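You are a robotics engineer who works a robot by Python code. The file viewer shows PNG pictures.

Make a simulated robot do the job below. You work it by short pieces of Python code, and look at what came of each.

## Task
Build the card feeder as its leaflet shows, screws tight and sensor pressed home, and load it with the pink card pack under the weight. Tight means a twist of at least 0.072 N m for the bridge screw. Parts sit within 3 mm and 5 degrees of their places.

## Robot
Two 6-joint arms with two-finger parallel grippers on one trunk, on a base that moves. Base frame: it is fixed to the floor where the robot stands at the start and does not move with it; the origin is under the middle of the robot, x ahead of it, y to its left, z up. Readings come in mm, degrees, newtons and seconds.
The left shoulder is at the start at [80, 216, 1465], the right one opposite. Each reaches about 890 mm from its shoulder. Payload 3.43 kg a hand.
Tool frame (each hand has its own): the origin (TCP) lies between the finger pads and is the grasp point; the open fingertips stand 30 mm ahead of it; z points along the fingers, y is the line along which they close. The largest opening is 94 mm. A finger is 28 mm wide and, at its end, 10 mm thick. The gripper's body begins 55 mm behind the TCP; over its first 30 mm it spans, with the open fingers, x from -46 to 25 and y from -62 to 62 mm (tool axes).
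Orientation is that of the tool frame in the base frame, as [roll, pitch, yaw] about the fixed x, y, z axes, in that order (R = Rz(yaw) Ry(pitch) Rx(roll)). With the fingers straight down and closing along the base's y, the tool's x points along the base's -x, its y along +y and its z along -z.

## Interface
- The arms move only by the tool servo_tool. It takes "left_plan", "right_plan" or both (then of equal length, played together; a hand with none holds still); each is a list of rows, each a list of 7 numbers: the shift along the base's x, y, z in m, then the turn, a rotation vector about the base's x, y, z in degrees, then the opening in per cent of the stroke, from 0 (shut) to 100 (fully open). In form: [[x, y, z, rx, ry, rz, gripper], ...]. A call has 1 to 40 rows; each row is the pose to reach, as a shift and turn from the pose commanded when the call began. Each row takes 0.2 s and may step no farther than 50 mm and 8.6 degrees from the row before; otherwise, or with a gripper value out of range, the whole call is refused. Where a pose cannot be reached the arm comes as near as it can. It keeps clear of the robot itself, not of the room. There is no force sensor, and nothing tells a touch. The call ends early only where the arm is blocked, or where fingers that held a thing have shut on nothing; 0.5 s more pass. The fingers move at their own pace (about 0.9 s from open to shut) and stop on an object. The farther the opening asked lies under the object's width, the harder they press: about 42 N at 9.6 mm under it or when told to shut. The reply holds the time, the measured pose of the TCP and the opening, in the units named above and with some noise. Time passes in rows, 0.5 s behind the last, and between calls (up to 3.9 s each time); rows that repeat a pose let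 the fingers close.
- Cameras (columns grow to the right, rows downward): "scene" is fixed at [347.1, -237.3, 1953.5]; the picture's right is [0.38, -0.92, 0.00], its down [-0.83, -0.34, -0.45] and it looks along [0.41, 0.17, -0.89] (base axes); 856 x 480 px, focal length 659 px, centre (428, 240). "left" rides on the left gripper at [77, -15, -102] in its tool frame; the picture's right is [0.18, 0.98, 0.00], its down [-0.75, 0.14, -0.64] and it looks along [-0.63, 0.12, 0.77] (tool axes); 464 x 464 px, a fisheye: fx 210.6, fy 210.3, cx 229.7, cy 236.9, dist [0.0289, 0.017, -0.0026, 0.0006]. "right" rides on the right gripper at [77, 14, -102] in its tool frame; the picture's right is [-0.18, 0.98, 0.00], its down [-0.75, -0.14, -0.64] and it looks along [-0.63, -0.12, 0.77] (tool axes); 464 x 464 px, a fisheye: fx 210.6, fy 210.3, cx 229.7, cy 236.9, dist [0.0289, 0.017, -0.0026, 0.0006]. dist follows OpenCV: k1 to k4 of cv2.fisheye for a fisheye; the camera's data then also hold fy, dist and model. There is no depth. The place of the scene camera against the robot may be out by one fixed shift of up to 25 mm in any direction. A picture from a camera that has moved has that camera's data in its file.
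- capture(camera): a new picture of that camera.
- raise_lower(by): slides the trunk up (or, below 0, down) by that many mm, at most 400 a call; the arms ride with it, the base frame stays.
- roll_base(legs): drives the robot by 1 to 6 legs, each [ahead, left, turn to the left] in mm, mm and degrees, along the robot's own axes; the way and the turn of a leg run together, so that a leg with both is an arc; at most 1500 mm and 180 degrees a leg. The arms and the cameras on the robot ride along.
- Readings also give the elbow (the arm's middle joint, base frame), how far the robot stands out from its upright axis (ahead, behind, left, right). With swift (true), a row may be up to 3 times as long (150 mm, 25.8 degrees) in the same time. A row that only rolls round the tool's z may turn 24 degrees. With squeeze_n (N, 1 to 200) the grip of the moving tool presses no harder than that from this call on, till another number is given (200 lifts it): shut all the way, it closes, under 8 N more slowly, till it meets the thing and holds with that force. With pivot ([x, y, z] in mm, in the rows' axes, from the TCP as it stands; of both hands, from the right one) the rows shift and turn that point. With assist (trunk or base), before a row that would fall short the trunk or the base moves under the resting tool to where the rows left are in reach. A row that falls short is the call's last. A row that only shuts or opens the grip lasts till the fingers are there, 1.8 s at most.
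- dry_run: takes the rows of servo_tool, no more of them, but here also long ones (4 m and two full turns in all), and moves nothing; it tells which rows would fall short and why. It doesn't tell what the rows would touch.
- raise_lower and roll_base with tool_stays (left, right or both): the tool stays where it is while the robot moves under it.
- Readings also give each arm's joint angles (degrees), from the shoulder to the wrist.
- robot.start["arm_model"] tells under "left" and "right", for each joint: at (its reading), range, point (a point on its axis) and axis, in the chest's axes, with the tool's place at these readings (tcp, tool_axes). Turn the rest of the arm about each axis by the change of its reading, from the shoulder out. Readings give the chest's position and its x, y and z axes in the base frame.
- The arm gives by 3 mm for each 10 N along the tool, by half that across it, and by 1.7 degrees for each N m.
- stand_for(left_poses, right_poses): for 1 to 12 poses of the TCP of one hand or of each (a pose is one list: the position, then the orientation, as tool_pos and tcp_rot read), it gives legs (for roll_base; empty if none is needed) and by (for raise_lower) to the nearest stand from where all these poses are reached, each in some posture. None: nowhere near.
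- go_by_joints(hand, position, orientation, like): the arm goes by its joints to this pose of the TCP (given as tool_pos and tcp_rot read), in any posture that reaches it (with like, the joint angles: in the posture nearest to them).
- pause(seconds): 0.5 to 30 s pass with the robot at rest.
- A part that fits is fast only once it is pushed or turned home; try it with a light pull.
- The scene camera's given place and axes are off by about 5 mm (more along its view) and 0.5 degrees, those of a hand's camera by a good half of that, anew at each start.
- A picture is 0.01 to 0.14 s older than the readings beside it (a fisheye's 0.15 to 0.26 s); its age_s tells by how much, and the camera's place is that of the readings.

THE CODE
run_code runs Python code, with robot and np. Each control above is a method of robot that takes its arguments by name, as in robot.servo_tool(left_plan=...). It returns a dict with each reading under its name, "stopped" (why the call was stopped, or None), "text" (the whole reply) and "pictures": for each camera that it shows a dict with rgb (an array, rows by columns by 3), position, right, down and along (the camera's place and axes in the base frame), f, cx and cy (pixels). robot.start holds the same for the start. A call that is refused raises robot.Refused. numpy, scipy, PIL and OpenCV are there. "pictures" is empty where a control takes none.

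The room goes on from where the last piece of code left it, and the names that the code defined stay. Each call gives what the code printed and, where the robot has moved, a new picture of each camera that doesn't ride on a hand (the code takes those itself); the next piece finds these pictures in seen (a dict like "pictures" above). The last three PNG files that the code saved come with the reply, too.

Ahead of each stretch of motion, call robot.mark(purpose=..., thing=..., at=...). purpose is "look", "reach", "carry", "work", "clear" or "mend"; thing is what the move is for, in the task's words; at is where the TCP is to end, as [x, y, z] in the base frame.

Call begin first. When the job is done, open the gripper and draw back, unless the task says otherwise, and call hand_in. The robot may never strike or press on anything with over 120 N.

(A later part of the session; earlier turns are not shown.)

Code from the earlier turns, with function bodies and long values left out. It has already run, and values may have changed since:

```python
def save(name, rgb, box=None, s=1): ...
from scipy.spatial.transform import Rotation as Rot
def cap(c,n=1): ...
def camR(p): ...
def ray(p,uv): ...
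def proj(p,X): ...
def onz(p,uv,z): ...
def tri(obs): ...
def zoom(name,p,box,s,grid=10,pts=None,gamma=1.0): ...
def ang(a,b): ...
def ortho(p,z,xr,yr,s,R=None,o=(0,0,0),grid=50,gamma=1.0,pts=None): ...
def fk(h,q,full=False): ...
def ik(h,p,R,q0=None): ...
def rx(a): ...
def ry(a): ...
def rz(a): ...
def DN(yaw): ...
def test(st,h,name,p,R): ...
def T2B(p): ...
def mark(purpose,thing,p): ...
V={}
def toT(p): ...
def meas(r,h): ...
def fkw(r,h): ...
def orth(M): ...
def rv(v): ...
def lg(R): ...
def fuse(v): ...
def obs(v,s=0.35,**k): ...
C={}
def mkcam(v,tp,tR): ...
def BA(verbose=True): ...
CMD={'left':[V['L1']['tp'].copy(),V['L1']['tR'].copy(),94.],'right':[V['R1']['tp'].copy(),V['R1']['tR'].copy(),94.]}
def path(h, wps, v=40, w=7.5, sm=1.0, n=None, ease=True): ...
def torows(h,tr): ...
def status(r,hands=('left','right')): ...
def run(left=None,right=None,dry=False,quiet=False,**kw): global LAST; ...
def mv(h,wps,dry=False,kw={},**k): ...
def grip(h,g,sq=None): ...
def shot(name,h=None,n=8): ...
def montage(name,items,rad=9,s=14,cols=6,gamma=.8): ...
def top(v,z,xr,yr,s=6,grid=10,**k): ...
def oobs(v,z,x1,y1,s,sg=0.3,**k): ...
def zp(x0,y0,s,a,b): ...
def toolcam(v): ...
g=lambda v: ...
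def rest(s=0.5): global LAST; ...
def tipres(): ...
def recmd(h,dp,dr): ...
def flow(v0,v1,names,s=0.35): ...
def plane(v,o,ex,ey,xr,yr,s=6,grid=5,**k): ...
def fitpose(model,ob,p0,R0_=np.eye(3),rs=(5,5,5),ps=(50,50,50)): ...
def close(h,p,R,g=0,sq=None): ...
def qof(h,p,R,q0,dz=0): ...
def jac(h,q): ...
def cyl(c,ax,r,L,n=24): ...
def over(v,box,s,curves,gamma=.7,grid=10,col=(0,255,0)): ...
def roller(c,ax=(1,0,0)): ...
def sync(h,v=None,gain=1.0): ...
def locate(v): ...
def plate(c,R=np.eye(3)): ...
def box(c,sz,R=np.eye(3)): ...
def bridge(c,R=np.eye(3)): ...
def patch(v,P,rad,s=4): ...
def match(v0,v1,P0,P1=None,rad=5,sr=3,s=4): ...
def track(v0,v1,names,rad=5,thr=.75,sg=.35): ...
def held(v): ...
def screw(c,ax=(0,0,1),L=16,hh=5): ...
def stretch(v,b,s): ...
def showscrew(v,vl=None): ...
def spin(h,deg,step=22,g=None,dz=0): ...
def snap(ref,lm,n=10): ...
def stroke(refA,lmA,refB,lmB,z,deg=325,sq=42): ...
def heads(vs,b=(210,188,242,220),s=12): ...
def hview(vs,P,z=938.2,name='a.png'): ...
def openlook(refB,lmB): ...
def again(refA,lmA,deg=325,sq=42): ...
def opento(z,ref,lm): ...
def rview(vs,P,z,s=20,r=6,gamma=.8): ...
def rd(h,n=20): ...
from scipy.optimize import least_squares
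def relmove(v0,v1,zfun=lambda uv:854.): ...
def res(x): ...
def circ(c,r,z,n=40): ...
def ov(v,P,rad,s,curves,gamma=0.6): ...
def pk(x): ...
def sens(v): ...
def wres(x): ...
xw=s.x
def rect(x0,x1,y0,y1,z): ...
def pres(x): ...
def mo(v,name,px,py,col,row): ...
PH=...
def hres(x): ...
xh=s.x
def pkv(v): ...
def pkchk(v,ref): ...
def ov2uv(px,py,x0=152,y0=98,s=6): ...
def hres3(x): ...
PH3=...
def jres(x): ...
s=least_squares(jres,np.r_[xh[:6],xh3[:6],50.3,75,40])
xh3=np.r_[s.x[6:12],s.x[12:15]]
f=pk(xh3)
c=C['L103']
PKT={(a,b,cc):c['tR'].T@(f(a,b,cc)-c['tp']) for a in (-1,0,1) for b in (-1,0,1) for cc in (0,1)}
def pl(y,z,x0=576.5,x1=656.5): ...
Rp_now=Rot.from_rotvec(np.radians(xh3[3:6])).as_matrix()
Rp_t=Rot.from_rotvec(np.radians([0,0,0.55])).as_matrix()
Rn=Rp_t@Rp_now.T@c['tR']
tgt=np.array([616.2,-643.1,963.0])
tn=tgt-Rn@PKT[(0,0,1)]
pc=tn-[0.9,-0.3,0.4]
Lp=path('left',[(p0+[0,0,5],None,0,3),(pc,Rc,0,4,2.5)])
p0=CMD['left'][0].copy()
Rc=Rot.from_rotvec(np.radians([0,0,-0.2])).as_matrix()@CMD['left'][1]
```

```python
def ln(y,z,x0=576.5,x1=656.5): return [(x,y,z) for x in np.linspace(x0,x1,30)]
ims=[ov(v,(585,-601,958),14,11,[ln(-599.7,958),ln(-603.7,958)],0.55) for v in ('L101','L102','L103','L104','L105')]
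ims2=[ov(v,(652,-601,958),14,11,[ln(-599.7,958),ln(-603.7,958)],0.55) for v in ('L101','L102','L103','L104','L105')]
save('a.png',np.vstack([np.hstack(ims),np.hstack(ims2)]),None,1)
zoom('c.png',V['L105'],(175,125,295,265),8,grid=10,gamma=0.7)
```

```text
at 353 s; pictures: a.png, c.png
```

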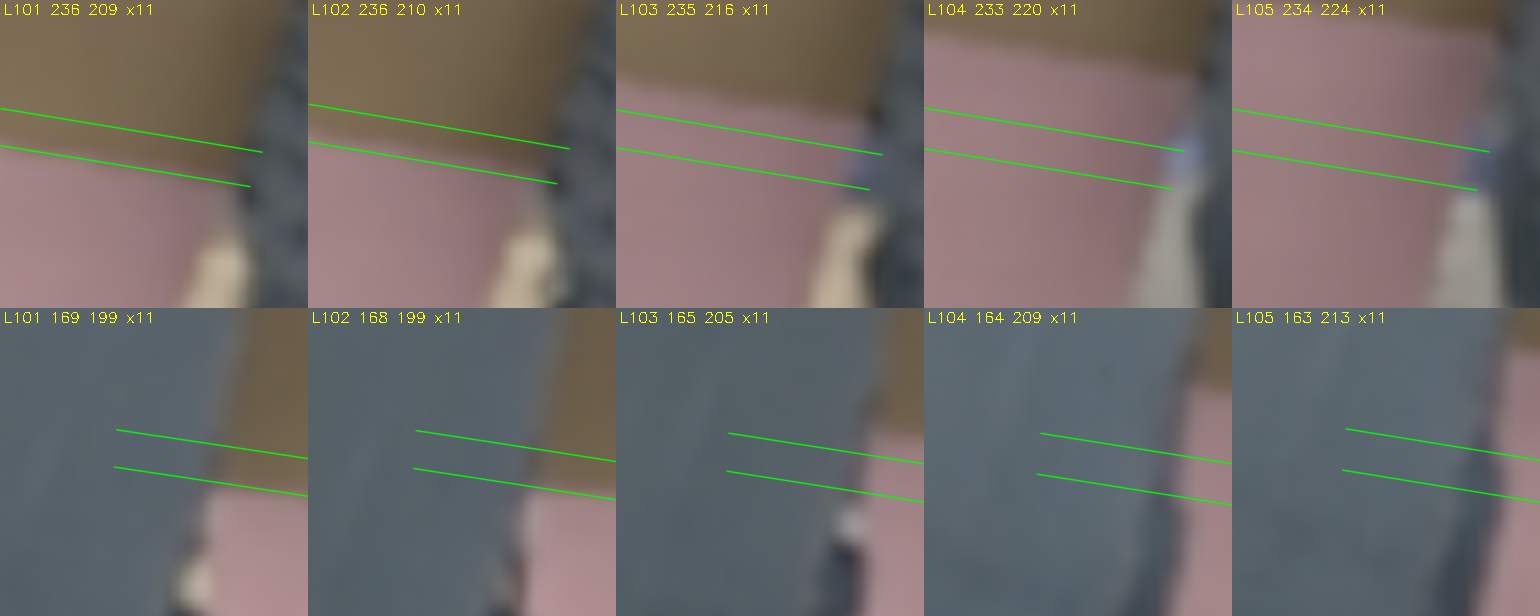

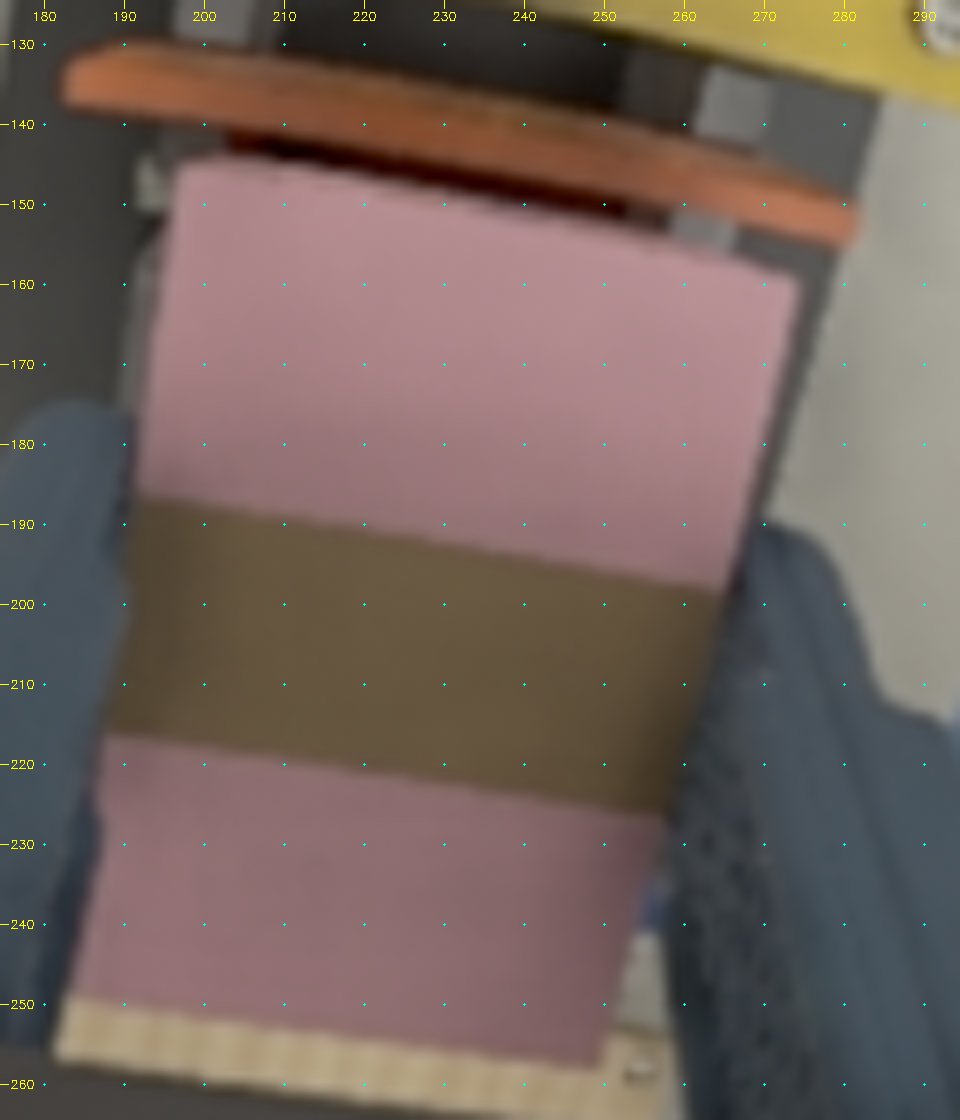

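```python
PH5=[((1,-1,0),(196.7,144.9)),((-1,-1,0),(274.7,159.6)),((1,1,0),(182.9,249.1)),((-1,1,0),(249.6,257.9)),((1,-1,1),(203.1,143.9)),((-1,-1,1),(263.6,155.8))]
SETS=[('L101',PH),('L103',PH3),('L105',PH5)]
def jres(x):
    r=[]
    for i,(v,ph) in enumerate(SETS):
        f=pk(np.r_[x[3+6*i:9+6*i],x[:3]])
        for k,uv in ph: r+=list((np.array(proj(C[v],f(*k))).ravel()-uv)/[0.3 if k[2]==0 else 1.0,0.3])
        r.append((x[7+6*i]+0.35)/0.3)
    return np.r_[r,(x[6]+0.11)/0.2,(x[0]-50.3)/0.2,(x[1]-75.2)/1,(x[2]-40)/3]
s=least_squares(jres,np.r_[50.3,75,40,xh[:6],xh3[:6],616,-644,996,5,0,0.5]);print(s.x.round(2),s.fun.round(1))
xh5=np.r_[s.x[15:21],s.x[:3]];f=pk(xh5);c=C['L105']
for b in (1,-1): print(b,f(0,b,1).round(2),f(0,b,0).round(2))
PKT={(a,b,cc):c['tR'].T@(f(a,b,cc)-c['tp']) for a in (-1,0,1) for b in (-1,0,1) for cc in (0,1)}
Rk=Rot.from_rotvec(np.radians(xh5[3:6])).as_matrix()
for tx,tz in ((14,31),(-14,31),(0,31.5)):
    q=Rk.T@(c['tp']+c['tR']@np.array([tx,0,tz])-f(0,0,1));print('finger corner in pack frame',tx,q.round(1))
print('orange inner',onz(c,(182.5,137.5),958),onz(c,(281,156),958))
print(c['tp'],CMD['left'][0])
```

```text
[  50.34   74.44   40.55  617.29 -642.73 1004.25   -0.15   -0.52   -0.18  615.64 -644.36  993.71    9.92   -0.4     0.27  615.65 -644.91  996.91    5.48
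   -0.21    0.77] [-0.4  0.5  0.1 -0.7 -0.1 -0.4  0.2  0.3  1.2 -0.4 -0.3  1.  -0.6 -0.3  0.   0.5  0.   0.1 -0.9  0.2  0.5 -1.   0.4 -0.4 -0.  -0.2  0.6 -0.7 -0.3  0.4  1.
 -0.3 -0.6  1.2 -1.5  0.5 -1.5 -1.1  0.5 -0.2  0.2 -0.8  0.2]
1 [ 615.26 -603.98  960.11] [ 615.14 -607.86 1000.47]
-1 [ 616.27 -678.08  953.  ] [ 616.15 -681.95  993.36]
finger corner in pack frame 14 [ -0.2 -15.4  30.4]
finger corner in pack frame -14 [-0.4 11.7 23.3]
finger corner in pack frame 0 [-0.3 -2.  26.4]
orange inner [ 656.86 -681.14  958.  ] [ 576.83 -682.4   958.  ]
[ 615.34 -640.58 1013.73] [ 615.26 -639.28 1010.85]
at 353 s; pictures: none, as the robot has not moved
```

```python
p0=CMD['left'][0].copy();R0=CMD['left'][1].copy()
dR=Rot.from_rotvec(np.radians([0,0,0.6])).as_matrix()@Rk.T
piv=np.array([616.2,-678.6,958.5])
dpiv=(dR-np.eye(3))@(c['tp']-piv)
print(lg(dR),dpiv)
p1=p0+[0,-0.3,5];p2=p0+[0,-4.0,4.6];p3=p0+[-0.1,-3.7,1.0]+dpiv
R3=Rot.from_rotvec(np.radians([0.15,-0.15,0.1])).as_matrix()@dR@R0
mark('mend','pink card pack',p3)
Lp=path('left',[(p1,None,0,2.5),(p2,None,0,1.5),(p2+[0,0,-0.3],None,0,1.5),(p3,R3,0,2.5,1.5)],sm=0)
print(len(Lp))
run(left=Lp)
rest()
pkchk('L106','L105')
```

```text
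[-5.48  0.18 -0.17] [ 0.28  5.11 -3.88]
9
t 355.5 rows 9
  left cmd [ 615.44 -637.87 1007.97] err [-0.75  0.62 -0.67] [ 0.04 -0.2   0.1 ] gap 50.3 q [-42.5, 15.3, 0.0, 90.5, 11.0, -95.6, 135.4] chest 1495.4
L106 fused-cmd [-0.87 -0.2  -0.44] [ 0.14 -0.03 -0.  ]
lost b2 0.68
L106 corr [ 0.48 -0.14 -0.25  0.01 -0.03  0.09] tp [ 615.05 -638.22 1007.27] -cmd [-0.39 -0.34 -0.7 ] [ 0.15 -0.06  0.09] rms 0.13 []
bottom centre [ 615.22 -644.33  950.42] top [ 615.27 -644.19  990.96]
[[640.1, -606.9, 950.3], [640.7, -681.3, 950.5], [589.7, -607.3, 950.3], [590.4, -681.8, 950.6]]
at 356 s; pictures: scene, a.png
```

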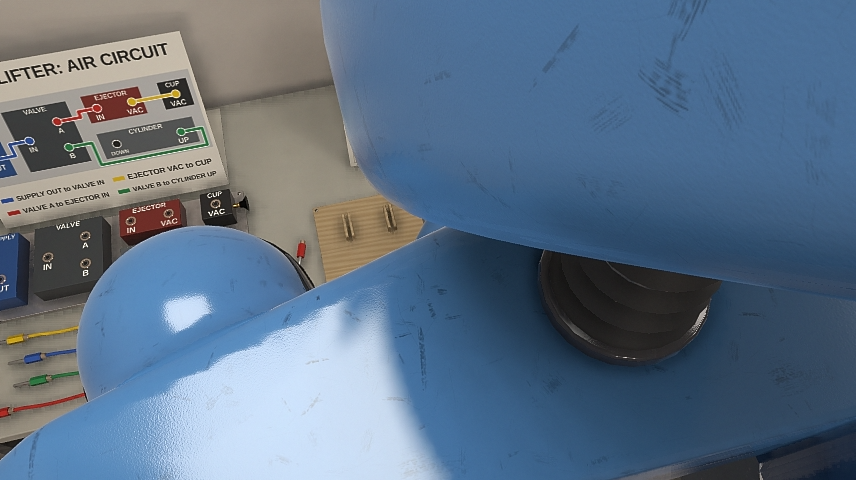

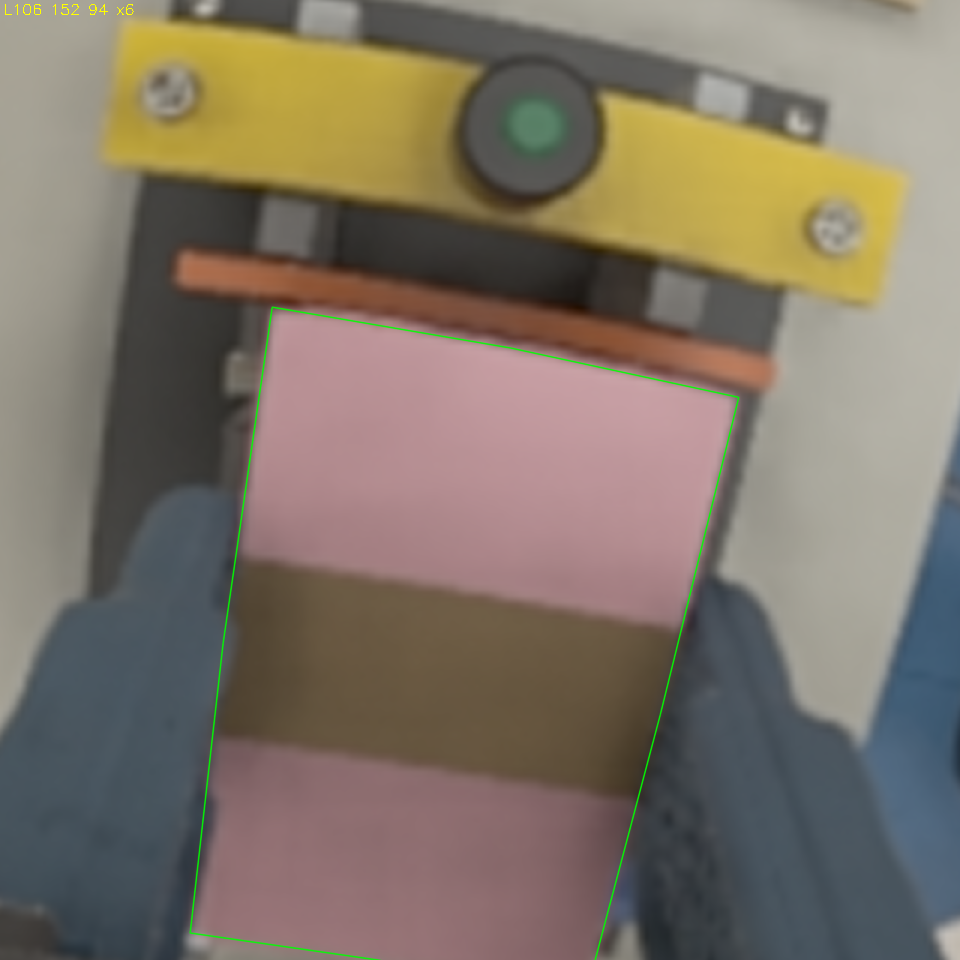

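```python
p0=CMD['left'][0].copy()
mark('carry','pink card pack',(616.2,-637.2,961))
mv('left',[(p0+[0.6,0.9,-5],None,0,3),(p0+[0.6,0.9,-17],None,0,4)])
rest()
pkchk('L107','L106')
save('b.png',top('L107',928.3,(575,657),(-700,-640),s=14,grid=5,gamma=0.6),None,1)
```

```text
t 357.9 rows 7
  left cmd [ 616.04 -636.97  990.97] err [2.65 0.26 0.33] [ 0.24 -0.1   0.07] gap 50.3 q [-42.1, 15.1, 0.0, 87.6, 11.0, -92.6, 134.4] chest 1496.2
L107 fused-cmd [ 1.82 -0.02 -0.28] [ 0.19 -0.11  0.09]
lost u1 0.74
L107 corr [-0.05  0.41 -0.69  0.02  0.03 -0.03] tp [ 617.81 -636.59  990.  ] -cmd [ 1.77  0.39 -0.97] [ 0.21 -0.08  0.06] rms 0.23 []
bottom centre [ 618.   -642.64  933.14] top [ 618.03 -642.54  973.69]
[[642.9, -605.2, 933.0], [643.5, -679.7, 933.2], [592.5, -605.6, 933.1], [593.1, -680.1, 933.3]]
at 358 s; pictures: scene, a.png, b.png
```

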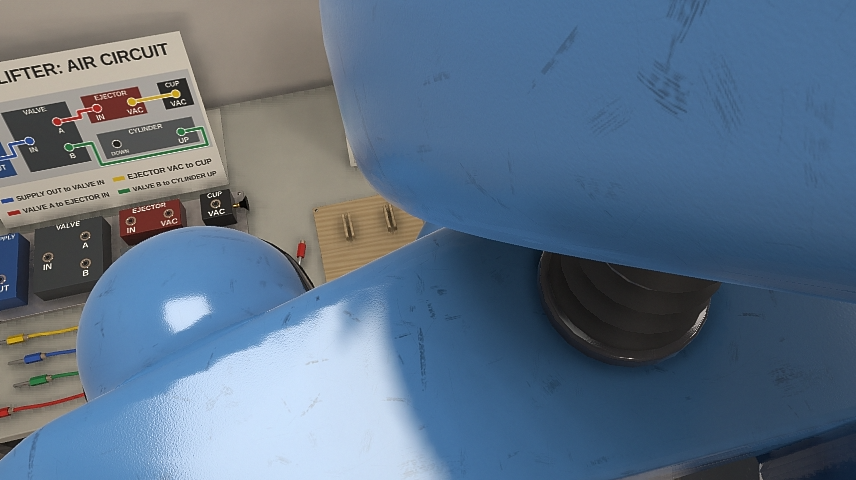

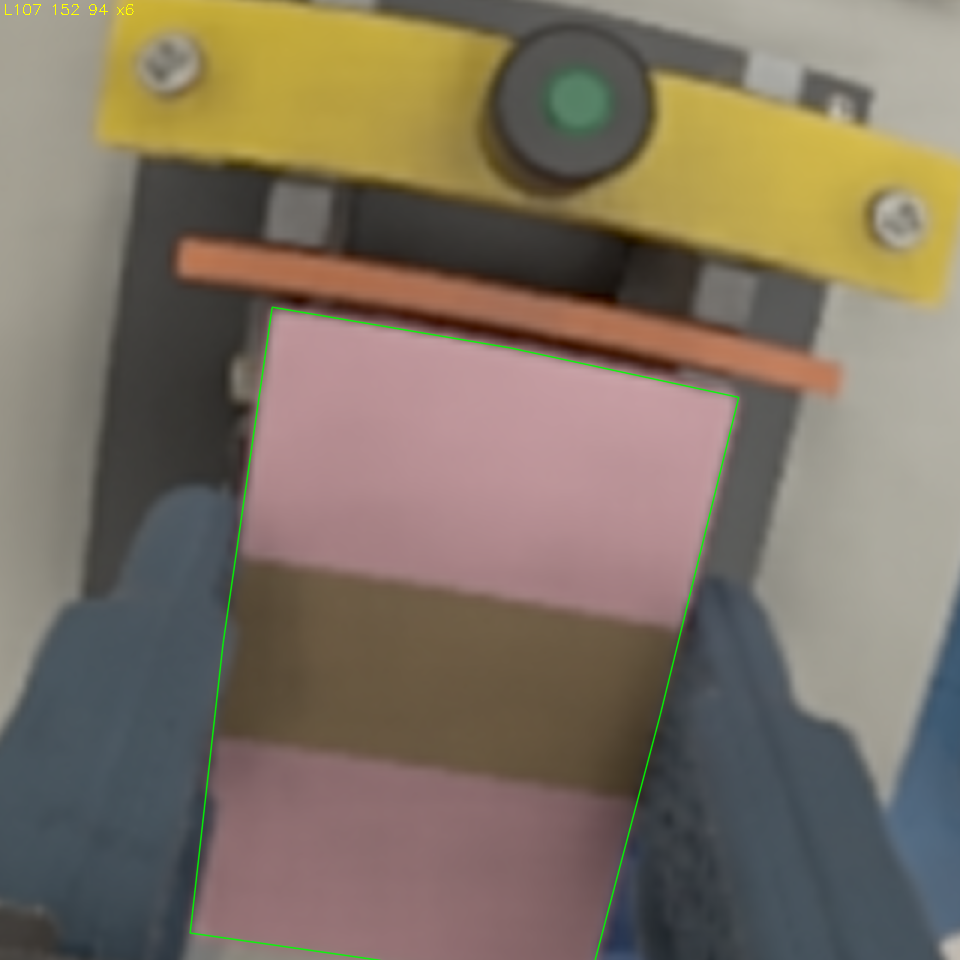

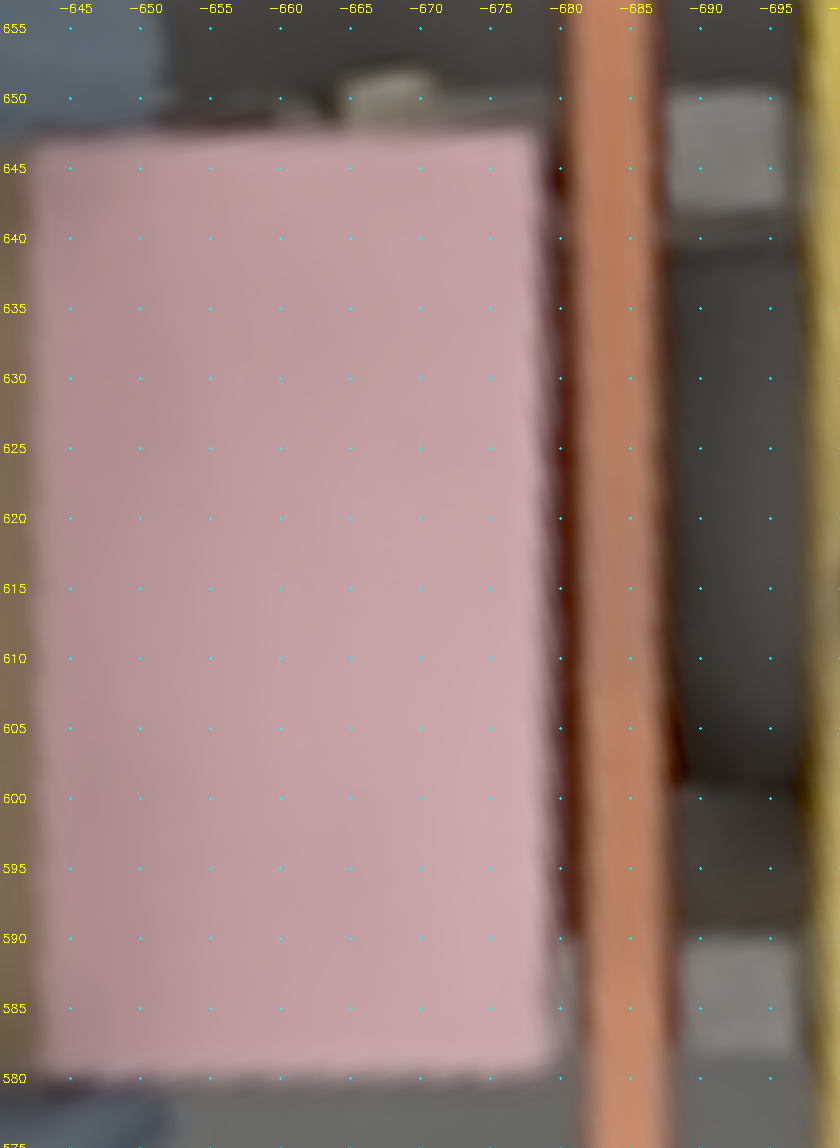

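```python
p0=CMD['left'][0].copy()
mv('left',[(p0+[-1.9,-0.3,-1.5],None,0,0.7)],sm=0)
rest()
pkchk('L108','L107')
```

```text
t 359.4 rows 4
  left cmd [ 614.14 -637.27  989.47] err [ 0.94 -0.64 -0.37] [ 0.24 -0.1   0.07] gap 50.3 q [-42.5, 14.8, 0.0, 87.9, 11.0, -92.6, 134.7] chest 1496.2
L108 fused-cmd [ 0.36 -0.1  -0.33] [ 0.18 -0.07  0.11]
lost u1 0.72
L108 corr [ 0.17  0.27 -0.04 -0.01  0.   -0.01] tp [ 614.67 -637.11  989.09] -cmd [ 0.53  0.16 -0.37] [ 0.17 -0.07  0.1 ] rms 0.08 []
bottom centre [ 614.85 -643.2   932.24] top [ 614.89 -643.07  972.79]
[[639.7, -605.8, 932.1], [640.4, -680.2, 932.3], [589.4, -606.2, 932.1], [590.0, -680.6, 932.4]]
at 360 s; pictures: scene, a.png
```

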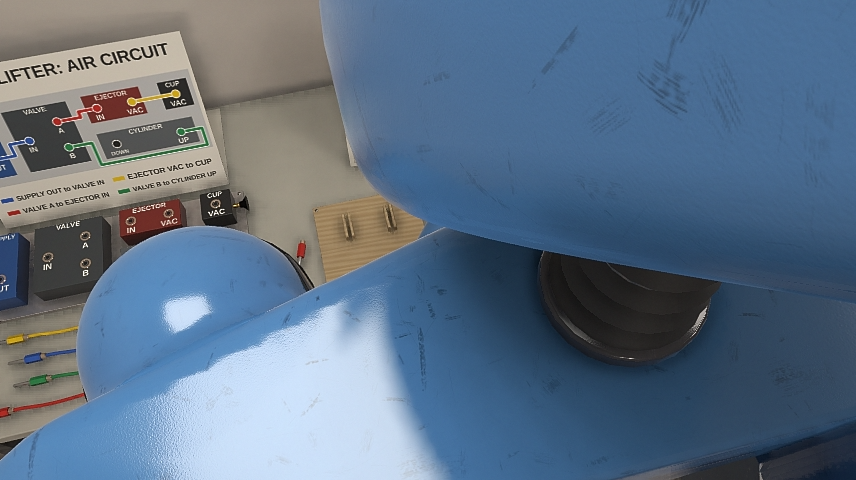

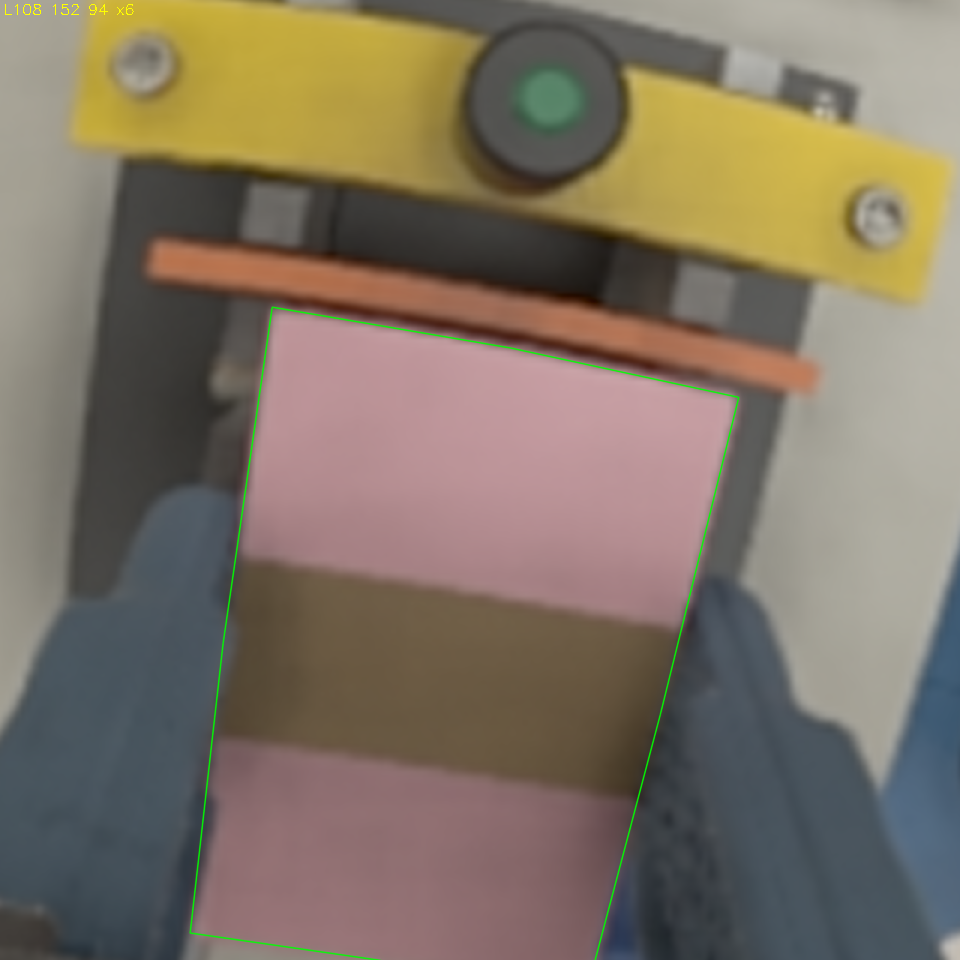

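```python
p0=CMD['left'][0].copy()
mv('left',[(p0+[0.4,0.0,-1.0],None,0,0.6),(p0+[0.4,0.0,-8.5],None,0,2.5)],sm=0)
rest()
pkchk('L109','L108')
```

```text
t 361.2 rows 5
  left cmd [ 614.54 -637.27  980.97] err [ 1.72 -2.25  5.63] [-0.07  0.38 -0.06] gap 50.2 q [-42.3, 15.2, 0.0, 86.6, 11.4, -92.0, 134.5] chest 1494.7
L109 fused-cmd [ 0.87 -1.66  5.2 ] [0.01 0.29 0.12]
L109 corr [-0.1   0.6  -0.39  0.03 -0.02 -0.02] tp [ 615.32 -638.33  985.78] -cmd [ 0.78 -1.06  4.81] [0.04 0.27 0.1 ] rms 0.1 []
bottom centre [ 615.16 -644.57  928.94] top [ 615.44 -644.34  969.49]
[[640.0, -607.1, 928.6], [640.7, -681.6, 929.0], [589.7, -607.6, 928.9], [590.3, -682.0, 929.3]]
at 362 s; pictures: scene, a.png
```

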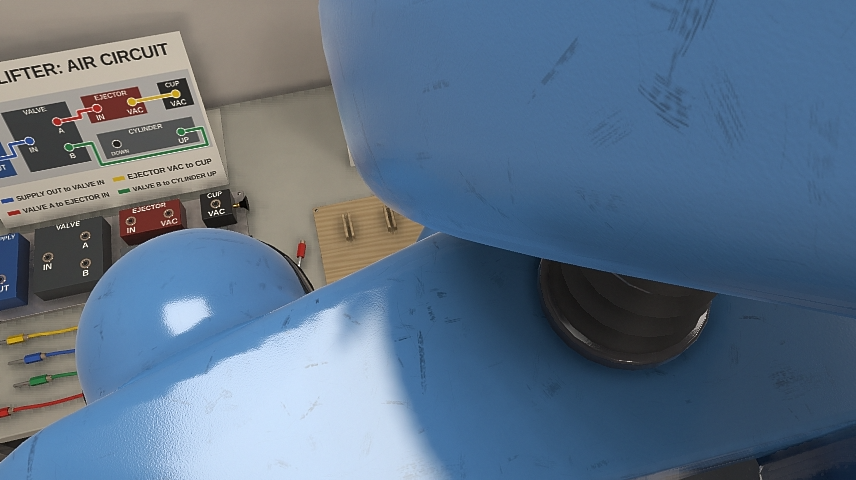

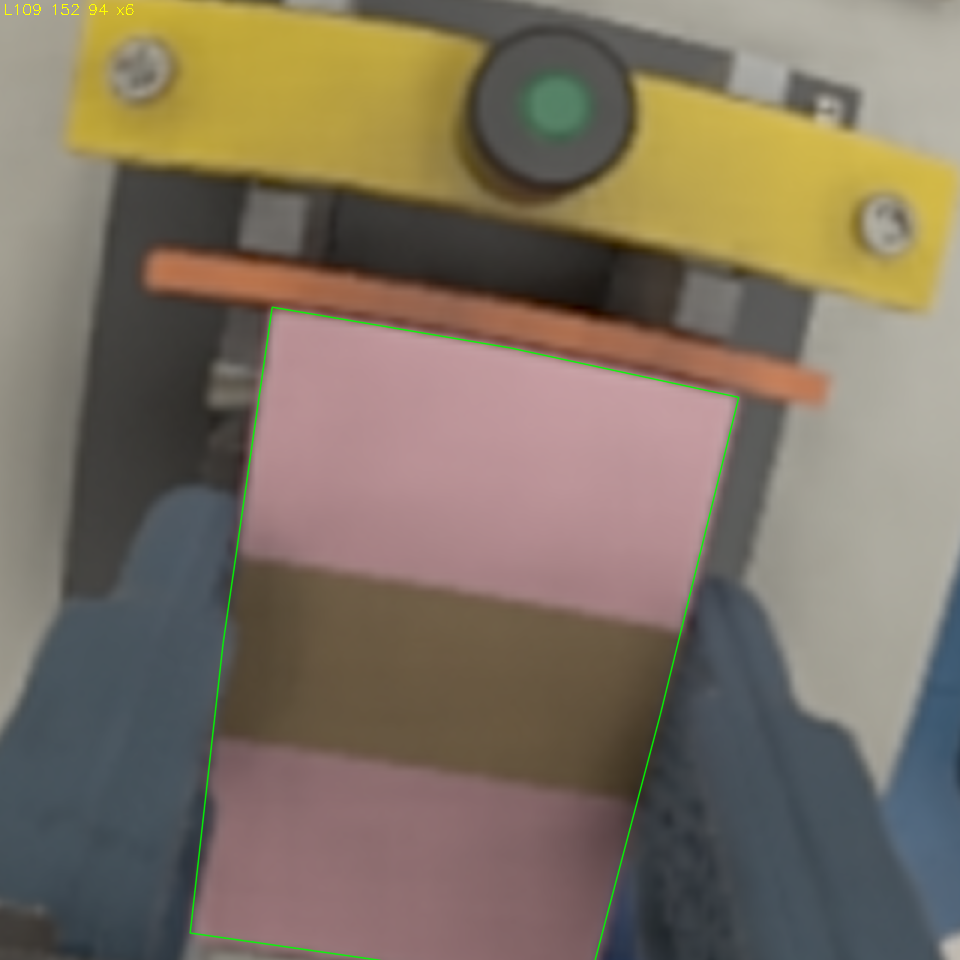

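```python
p0=CMD['left'][0].copy()
mark('mend','pink card pack',(616.3,-637.3,983))
mv('left',[(p0+[0.4,0.3,3.6],None,0,2),(p0+[1.9,0.5,3.4],None,0,0.5),(p0+[1.9,0.5,2.4],None,0,0.6)],sm=0)
rest()
pkchk('L110','L109')
```

```text
t 363.5 rows 7
  left cmd [ 616.44 -636.77  983.37] err [ 0.4  -0.94  0.53] [ 0.14 -0.1   0.07] gap 50.6 q [-42.3, 14.9, 0.0, 86.5, 11.0, -91.3, 134.3] chest 1495.4
L110 fused-cmd [ 0.18 -0.76 -0.09] [ 0.16 -0.05  0.09]
L110 corr [-0.11  0.72 -0.8   0.01  0.    0.02] tp [ 616.51 -636.81  982.48] -cmd [ 0.07 -0.04 -0.89] [ 0.17 -0.05  0.11] rms 0.14 []
bottom centre [ 616.67 -642.91  925.63] top [ 616.73 -642.78  966.18]
[[641.5, -605.5, 925.5], [642.2, -679.9, 925.7], [591.2, -605.9, 925.5], [591.8, -680.4, 925.8]]
at 364 s; pictures: scene, a.png
```

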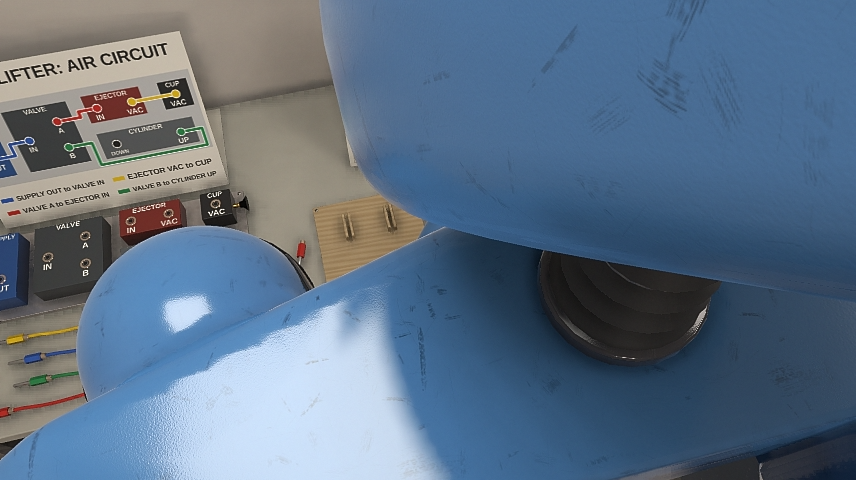

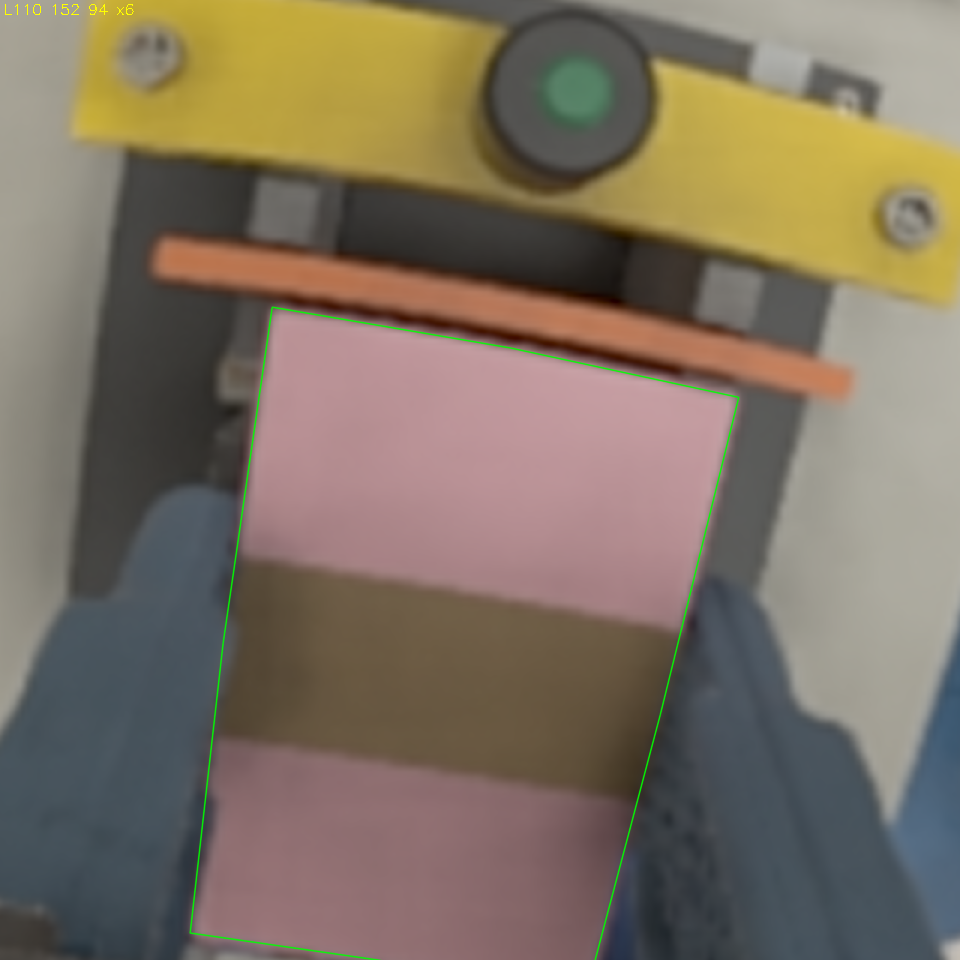

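```python
p0=CMD['left'][0].copy()
mark('carry','pink card pack',(616.2,-637.0,961))
mv('left',[(p0+[-0.8,-0.3,-16],None,0,5),(p0+[-0.8,-0.3,-22.5],None,0,2.5)])
rest()
pkchk('L111','L110')
```

```text
t 365.7 rows 8
  left cmd [ 615.64 -637.07  960.87] err [ 0.26 -0.57  2.13] [-0.06 -0.3   0.12] gap 50.6 q [-42.4, 14.6, 0.0, 83.3, 10.9, -87.6, 133.7] chest 1495.7
L111 fused-cmd [ 0.03 -0.64  2.  ] [ 0.01 -0.43  0.12]
L111 corr [ 0.16  0.78 -0.3   0.08  0.   -0.02] tp [ 615.84 -636.94  962.56] -cmd [0.2  0.13 1.69] [ 0.09 -0.42  0.1 ] rms 0.3 [('b2', array([-0.3,  0.8]))]
bottom centre [ 616.37 -643.12  905.72] top [ 616.16 -642.93  946.27]
[[641.2, -605.7, 905.7], [641.9, -680.1, 906.0], [590.9, -606.1, 905.4], [591.5, -680.6, 905.8]]
at 366 s; pictures: scene, a.png
```

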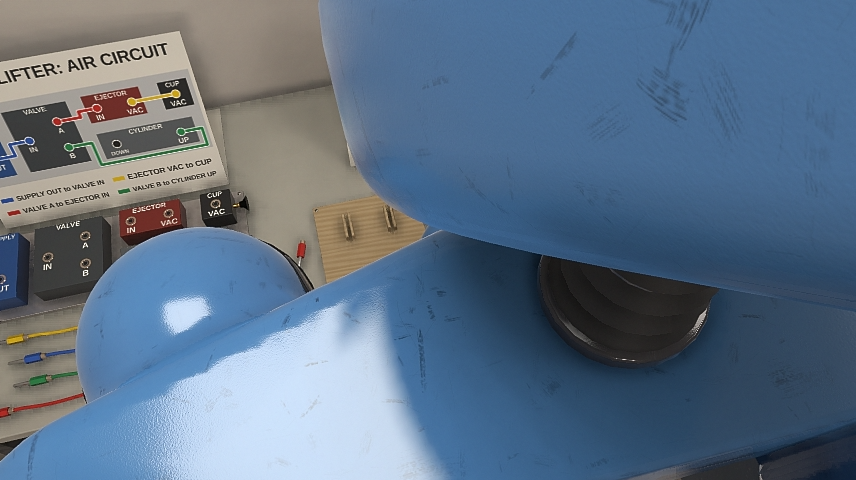

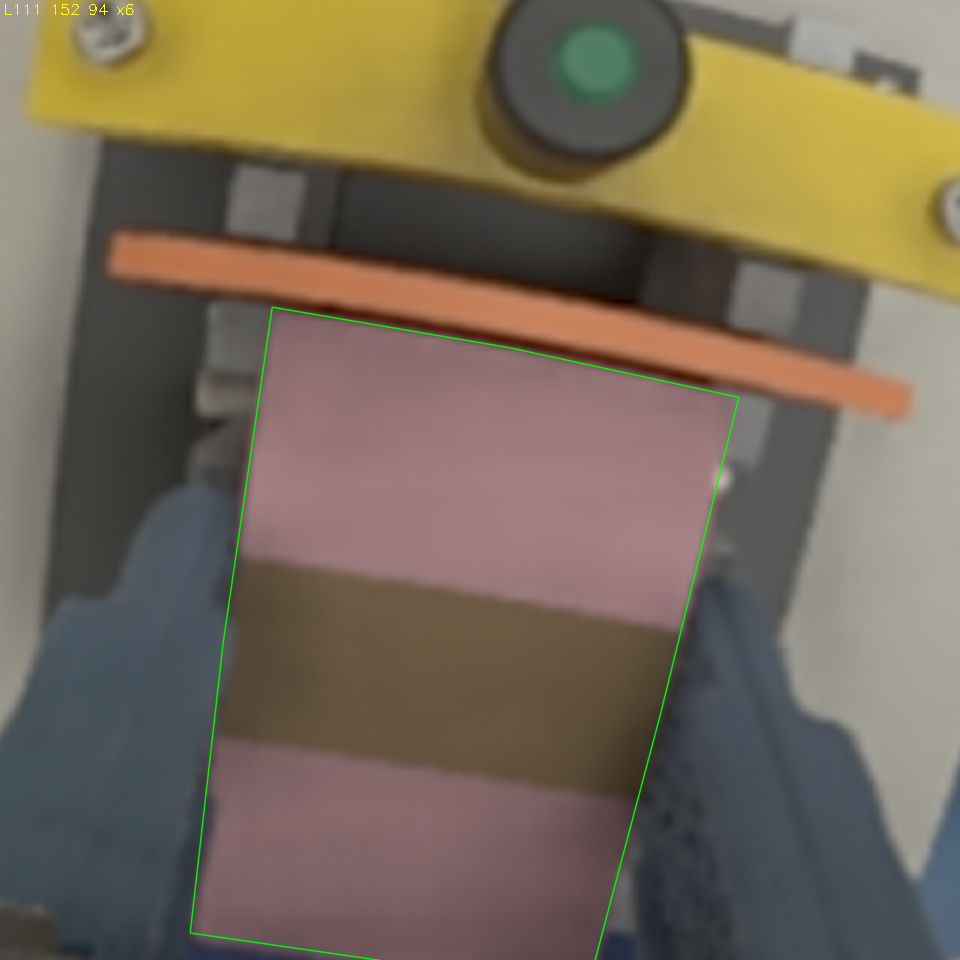

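```python
p0=CMD['left'][0].copy()
mark('clear','pink card pack',(600,-400,1005))
close('left',p0+[0,0,2.3],CMD['left'][1],62)
pkchk('L112','L111')
save('b.png',V['L112']['rgb'],None,2)
```

```text
t 367.1 rows 2
  left cmd [ 615.64 -637.07  963.17] err [ 0.42 -0.69 -0.07] [0.14 0.09 0.02] gap 62.2 q [-42.4, 14.8, 0.0, 83.2, 11.0, -88.0, 133.8] chest 1494.7
L112 fused-cmd [ 0.19 -1.73  0.  ] [0.2  0.13 0.13]
L112 corr [ 0.27  1.78 -0.42  0.03 -0.03  0.01] tp [ 616.11 -637.03  962.75] -cmd [ 0.46  0.04 -0.41] [0.23 0.1  0.13] rms 0.06 []
bottom centre [ 616.12 -643.07  905.9 ] top [ 616.28 -642.98  946.44]
[[640.9, -605.6, 905.7], [641.6, -680.1, 905.9], [590.6, -606.1, 905.9], [591.3, -680.5, 906.1]]
at 367 s; pictures: scene, a.png, b.png
```

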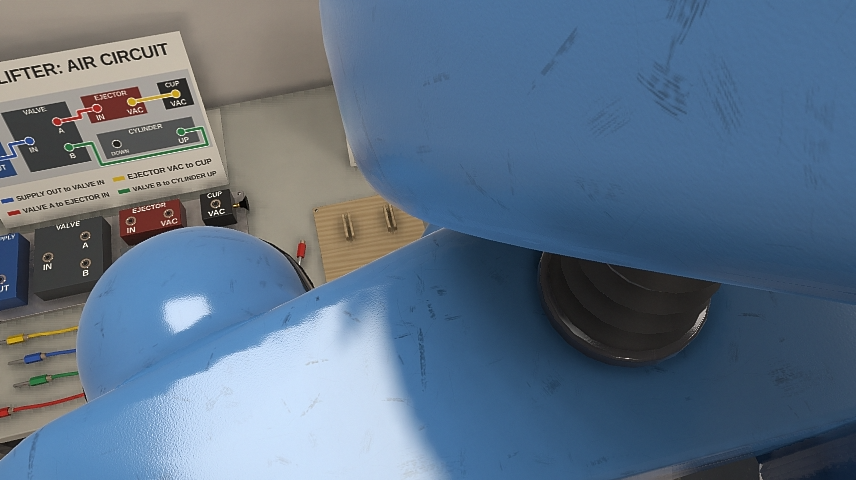

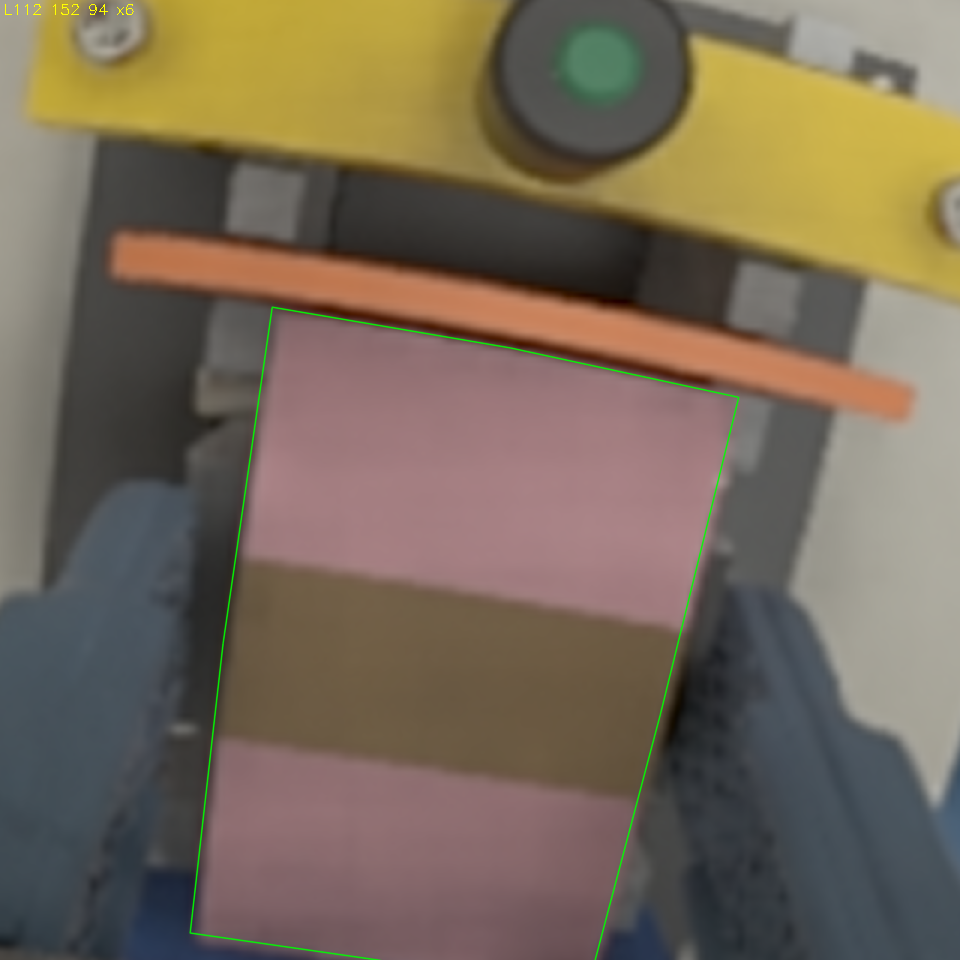

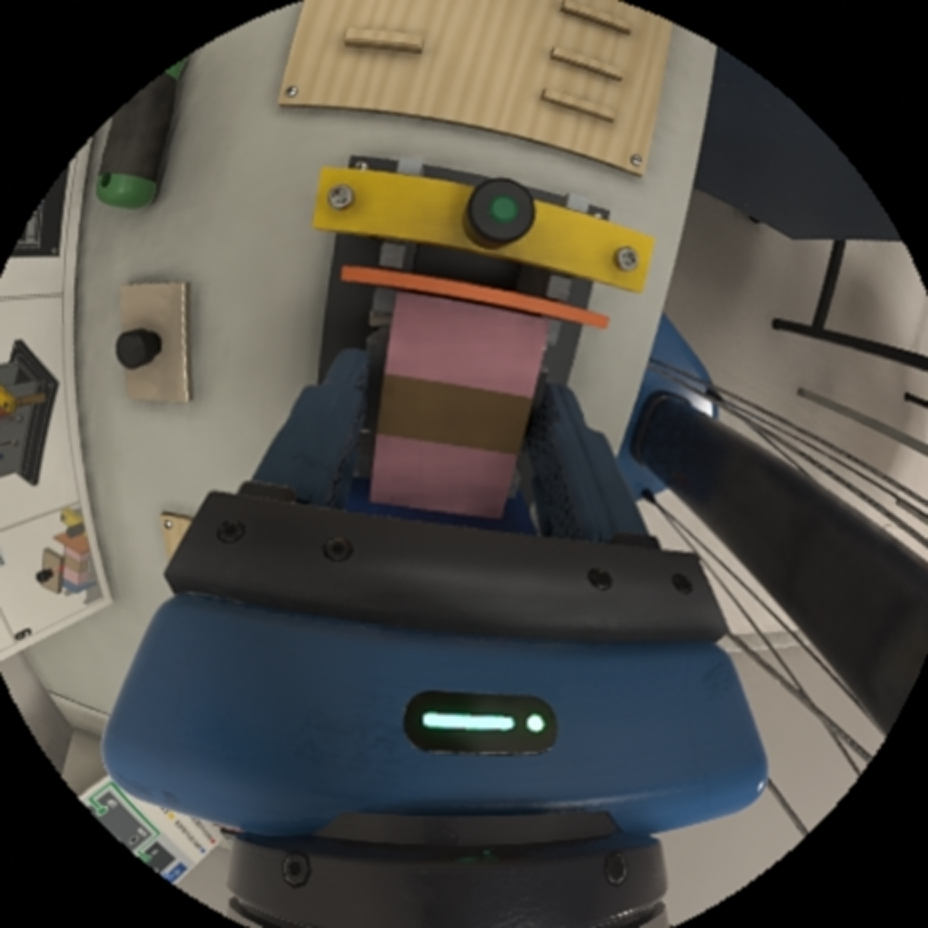

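```python
RL=CMD['left'][1].copy()
Lp=path('left',[((615.8,-636,1003),RL,62,16),((612,-570,1015),DN(75),62,35,7),((604,-450,1010),DN(40),62,35,7.5),((600,-400,1000),DN(-15),62,30,7.5)])
n=len(Lp);print(n)
Rp=path('right',[((770,-740,975),DN(-87),40,40),((791,-645,940),DN(-86.8),40,30),((792.7,-634.5,918),DN(-86.8),38,14),((792.7,-634,899),DN(-86.8),36,9)])
print(len(Rp), type(Rp), Rp[0])
k=max(n-len(Rp),6)
print([np.round(r[0]).tolist() for r in Lp] if not np.isscalar(Lp[0][0]) else np.round(np.array(Lp),3))
```

```text
20
14 <class 'list'> (array([ 718.29, -876.32, 1004.43]), array([[-0.05,  1.  ,  0.  ],
       [ 1.  ,  0.05,  0.  ],
       [ 0.  ,  0.  , -1.  ]]), np.float64(40.0))
[[616.0, -637.0, 967.0], [616.0, -637.0, 979.0], [616.0, -635.0, 993.0], [615.0, -625.0, 1004.0], [614.0, -606.0, 1008.0], [613.0, -585.0, 1012.0], [611.0, -563.0, 1014.0], [610.0, -538.0, 1014.0], [608.0, -513.0, 1013.0], [607.0, -488.0, 1012.0], [605.0, -464.0, 1010.0], [604.0, -448.0, 1009.0], [603.0, -440.0, 1008.0], [603.0, -433.0, 1007.0], [602.0, -427.0, 1005.0], [602.0, -420.0, 1004.0], [601.0, -413.0, 1003.0], [601.0, -407.0, 1001.0], [600.0, -402.0, 1000.0], [600.0, -400.0, 1000.0]]
at 367 s; pictures: none, as the robot has not moved
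```

```python
Rp2=[(CMD['right'][0].copy(),CMD['right'][1].copy(),40.0)]*6+Rp
run(left=Lp,right=Rp2,dry=True)
mark('reach','weight',(792.7,-633.5,893.5))
run(left=Lp,right=Rp2)
rest()
shot('R113',n=12);shot('L113',n=12)
save('a.png',V['R113']['rgb'],None,2);save('b.png',V['L113']['rgb'],None,2)
f=pk(xw)
cu=[[f(1,1,c),f(1,0,c),f(1,-1,c),f(0,-1,c),f(-1,-1,c),f(-1,0,c),f(-1,1,c),f(0,1,c),f(1,1,c)] for c in (0,)]+[circ(xw[:2],10.3,880)]
save('c.png',ov('R113',(xw[0],xw[1],860),60,8,cu,0.8),None,1)
```

```text
20 rows: every row is in reach
t 371.5 rows 20
  left cmd [ 600. -400. 1000.] err [-0.2  -0.57 -2.  ] [-0.12 -0.07 -0.  ] gap 62.2 q [-20.3, -2.1, 0.0, 112.0, 0.1, -109.8, 5.3] chest 1494.7
  right cmd [ 792.7 -634.   899. ] err [-2.69  4.49 -1.6 ] [-0.31  0.08  0.1 ] gap 37.2 q [-9.6, 28.7, 0.0, 51.1, -0.4, -79.8, 96.4] chest 1494.7
R113 fused-cmd [-1.52  3.97 -1.9 ] [-0.37 -0.01  0.07]
L113 fused-cmd [ 0.36 -0.09 -1.18] [-0.15 -0.02  0.21]
at 372 s; pictures: scene, a.png, b.png, c.png
```

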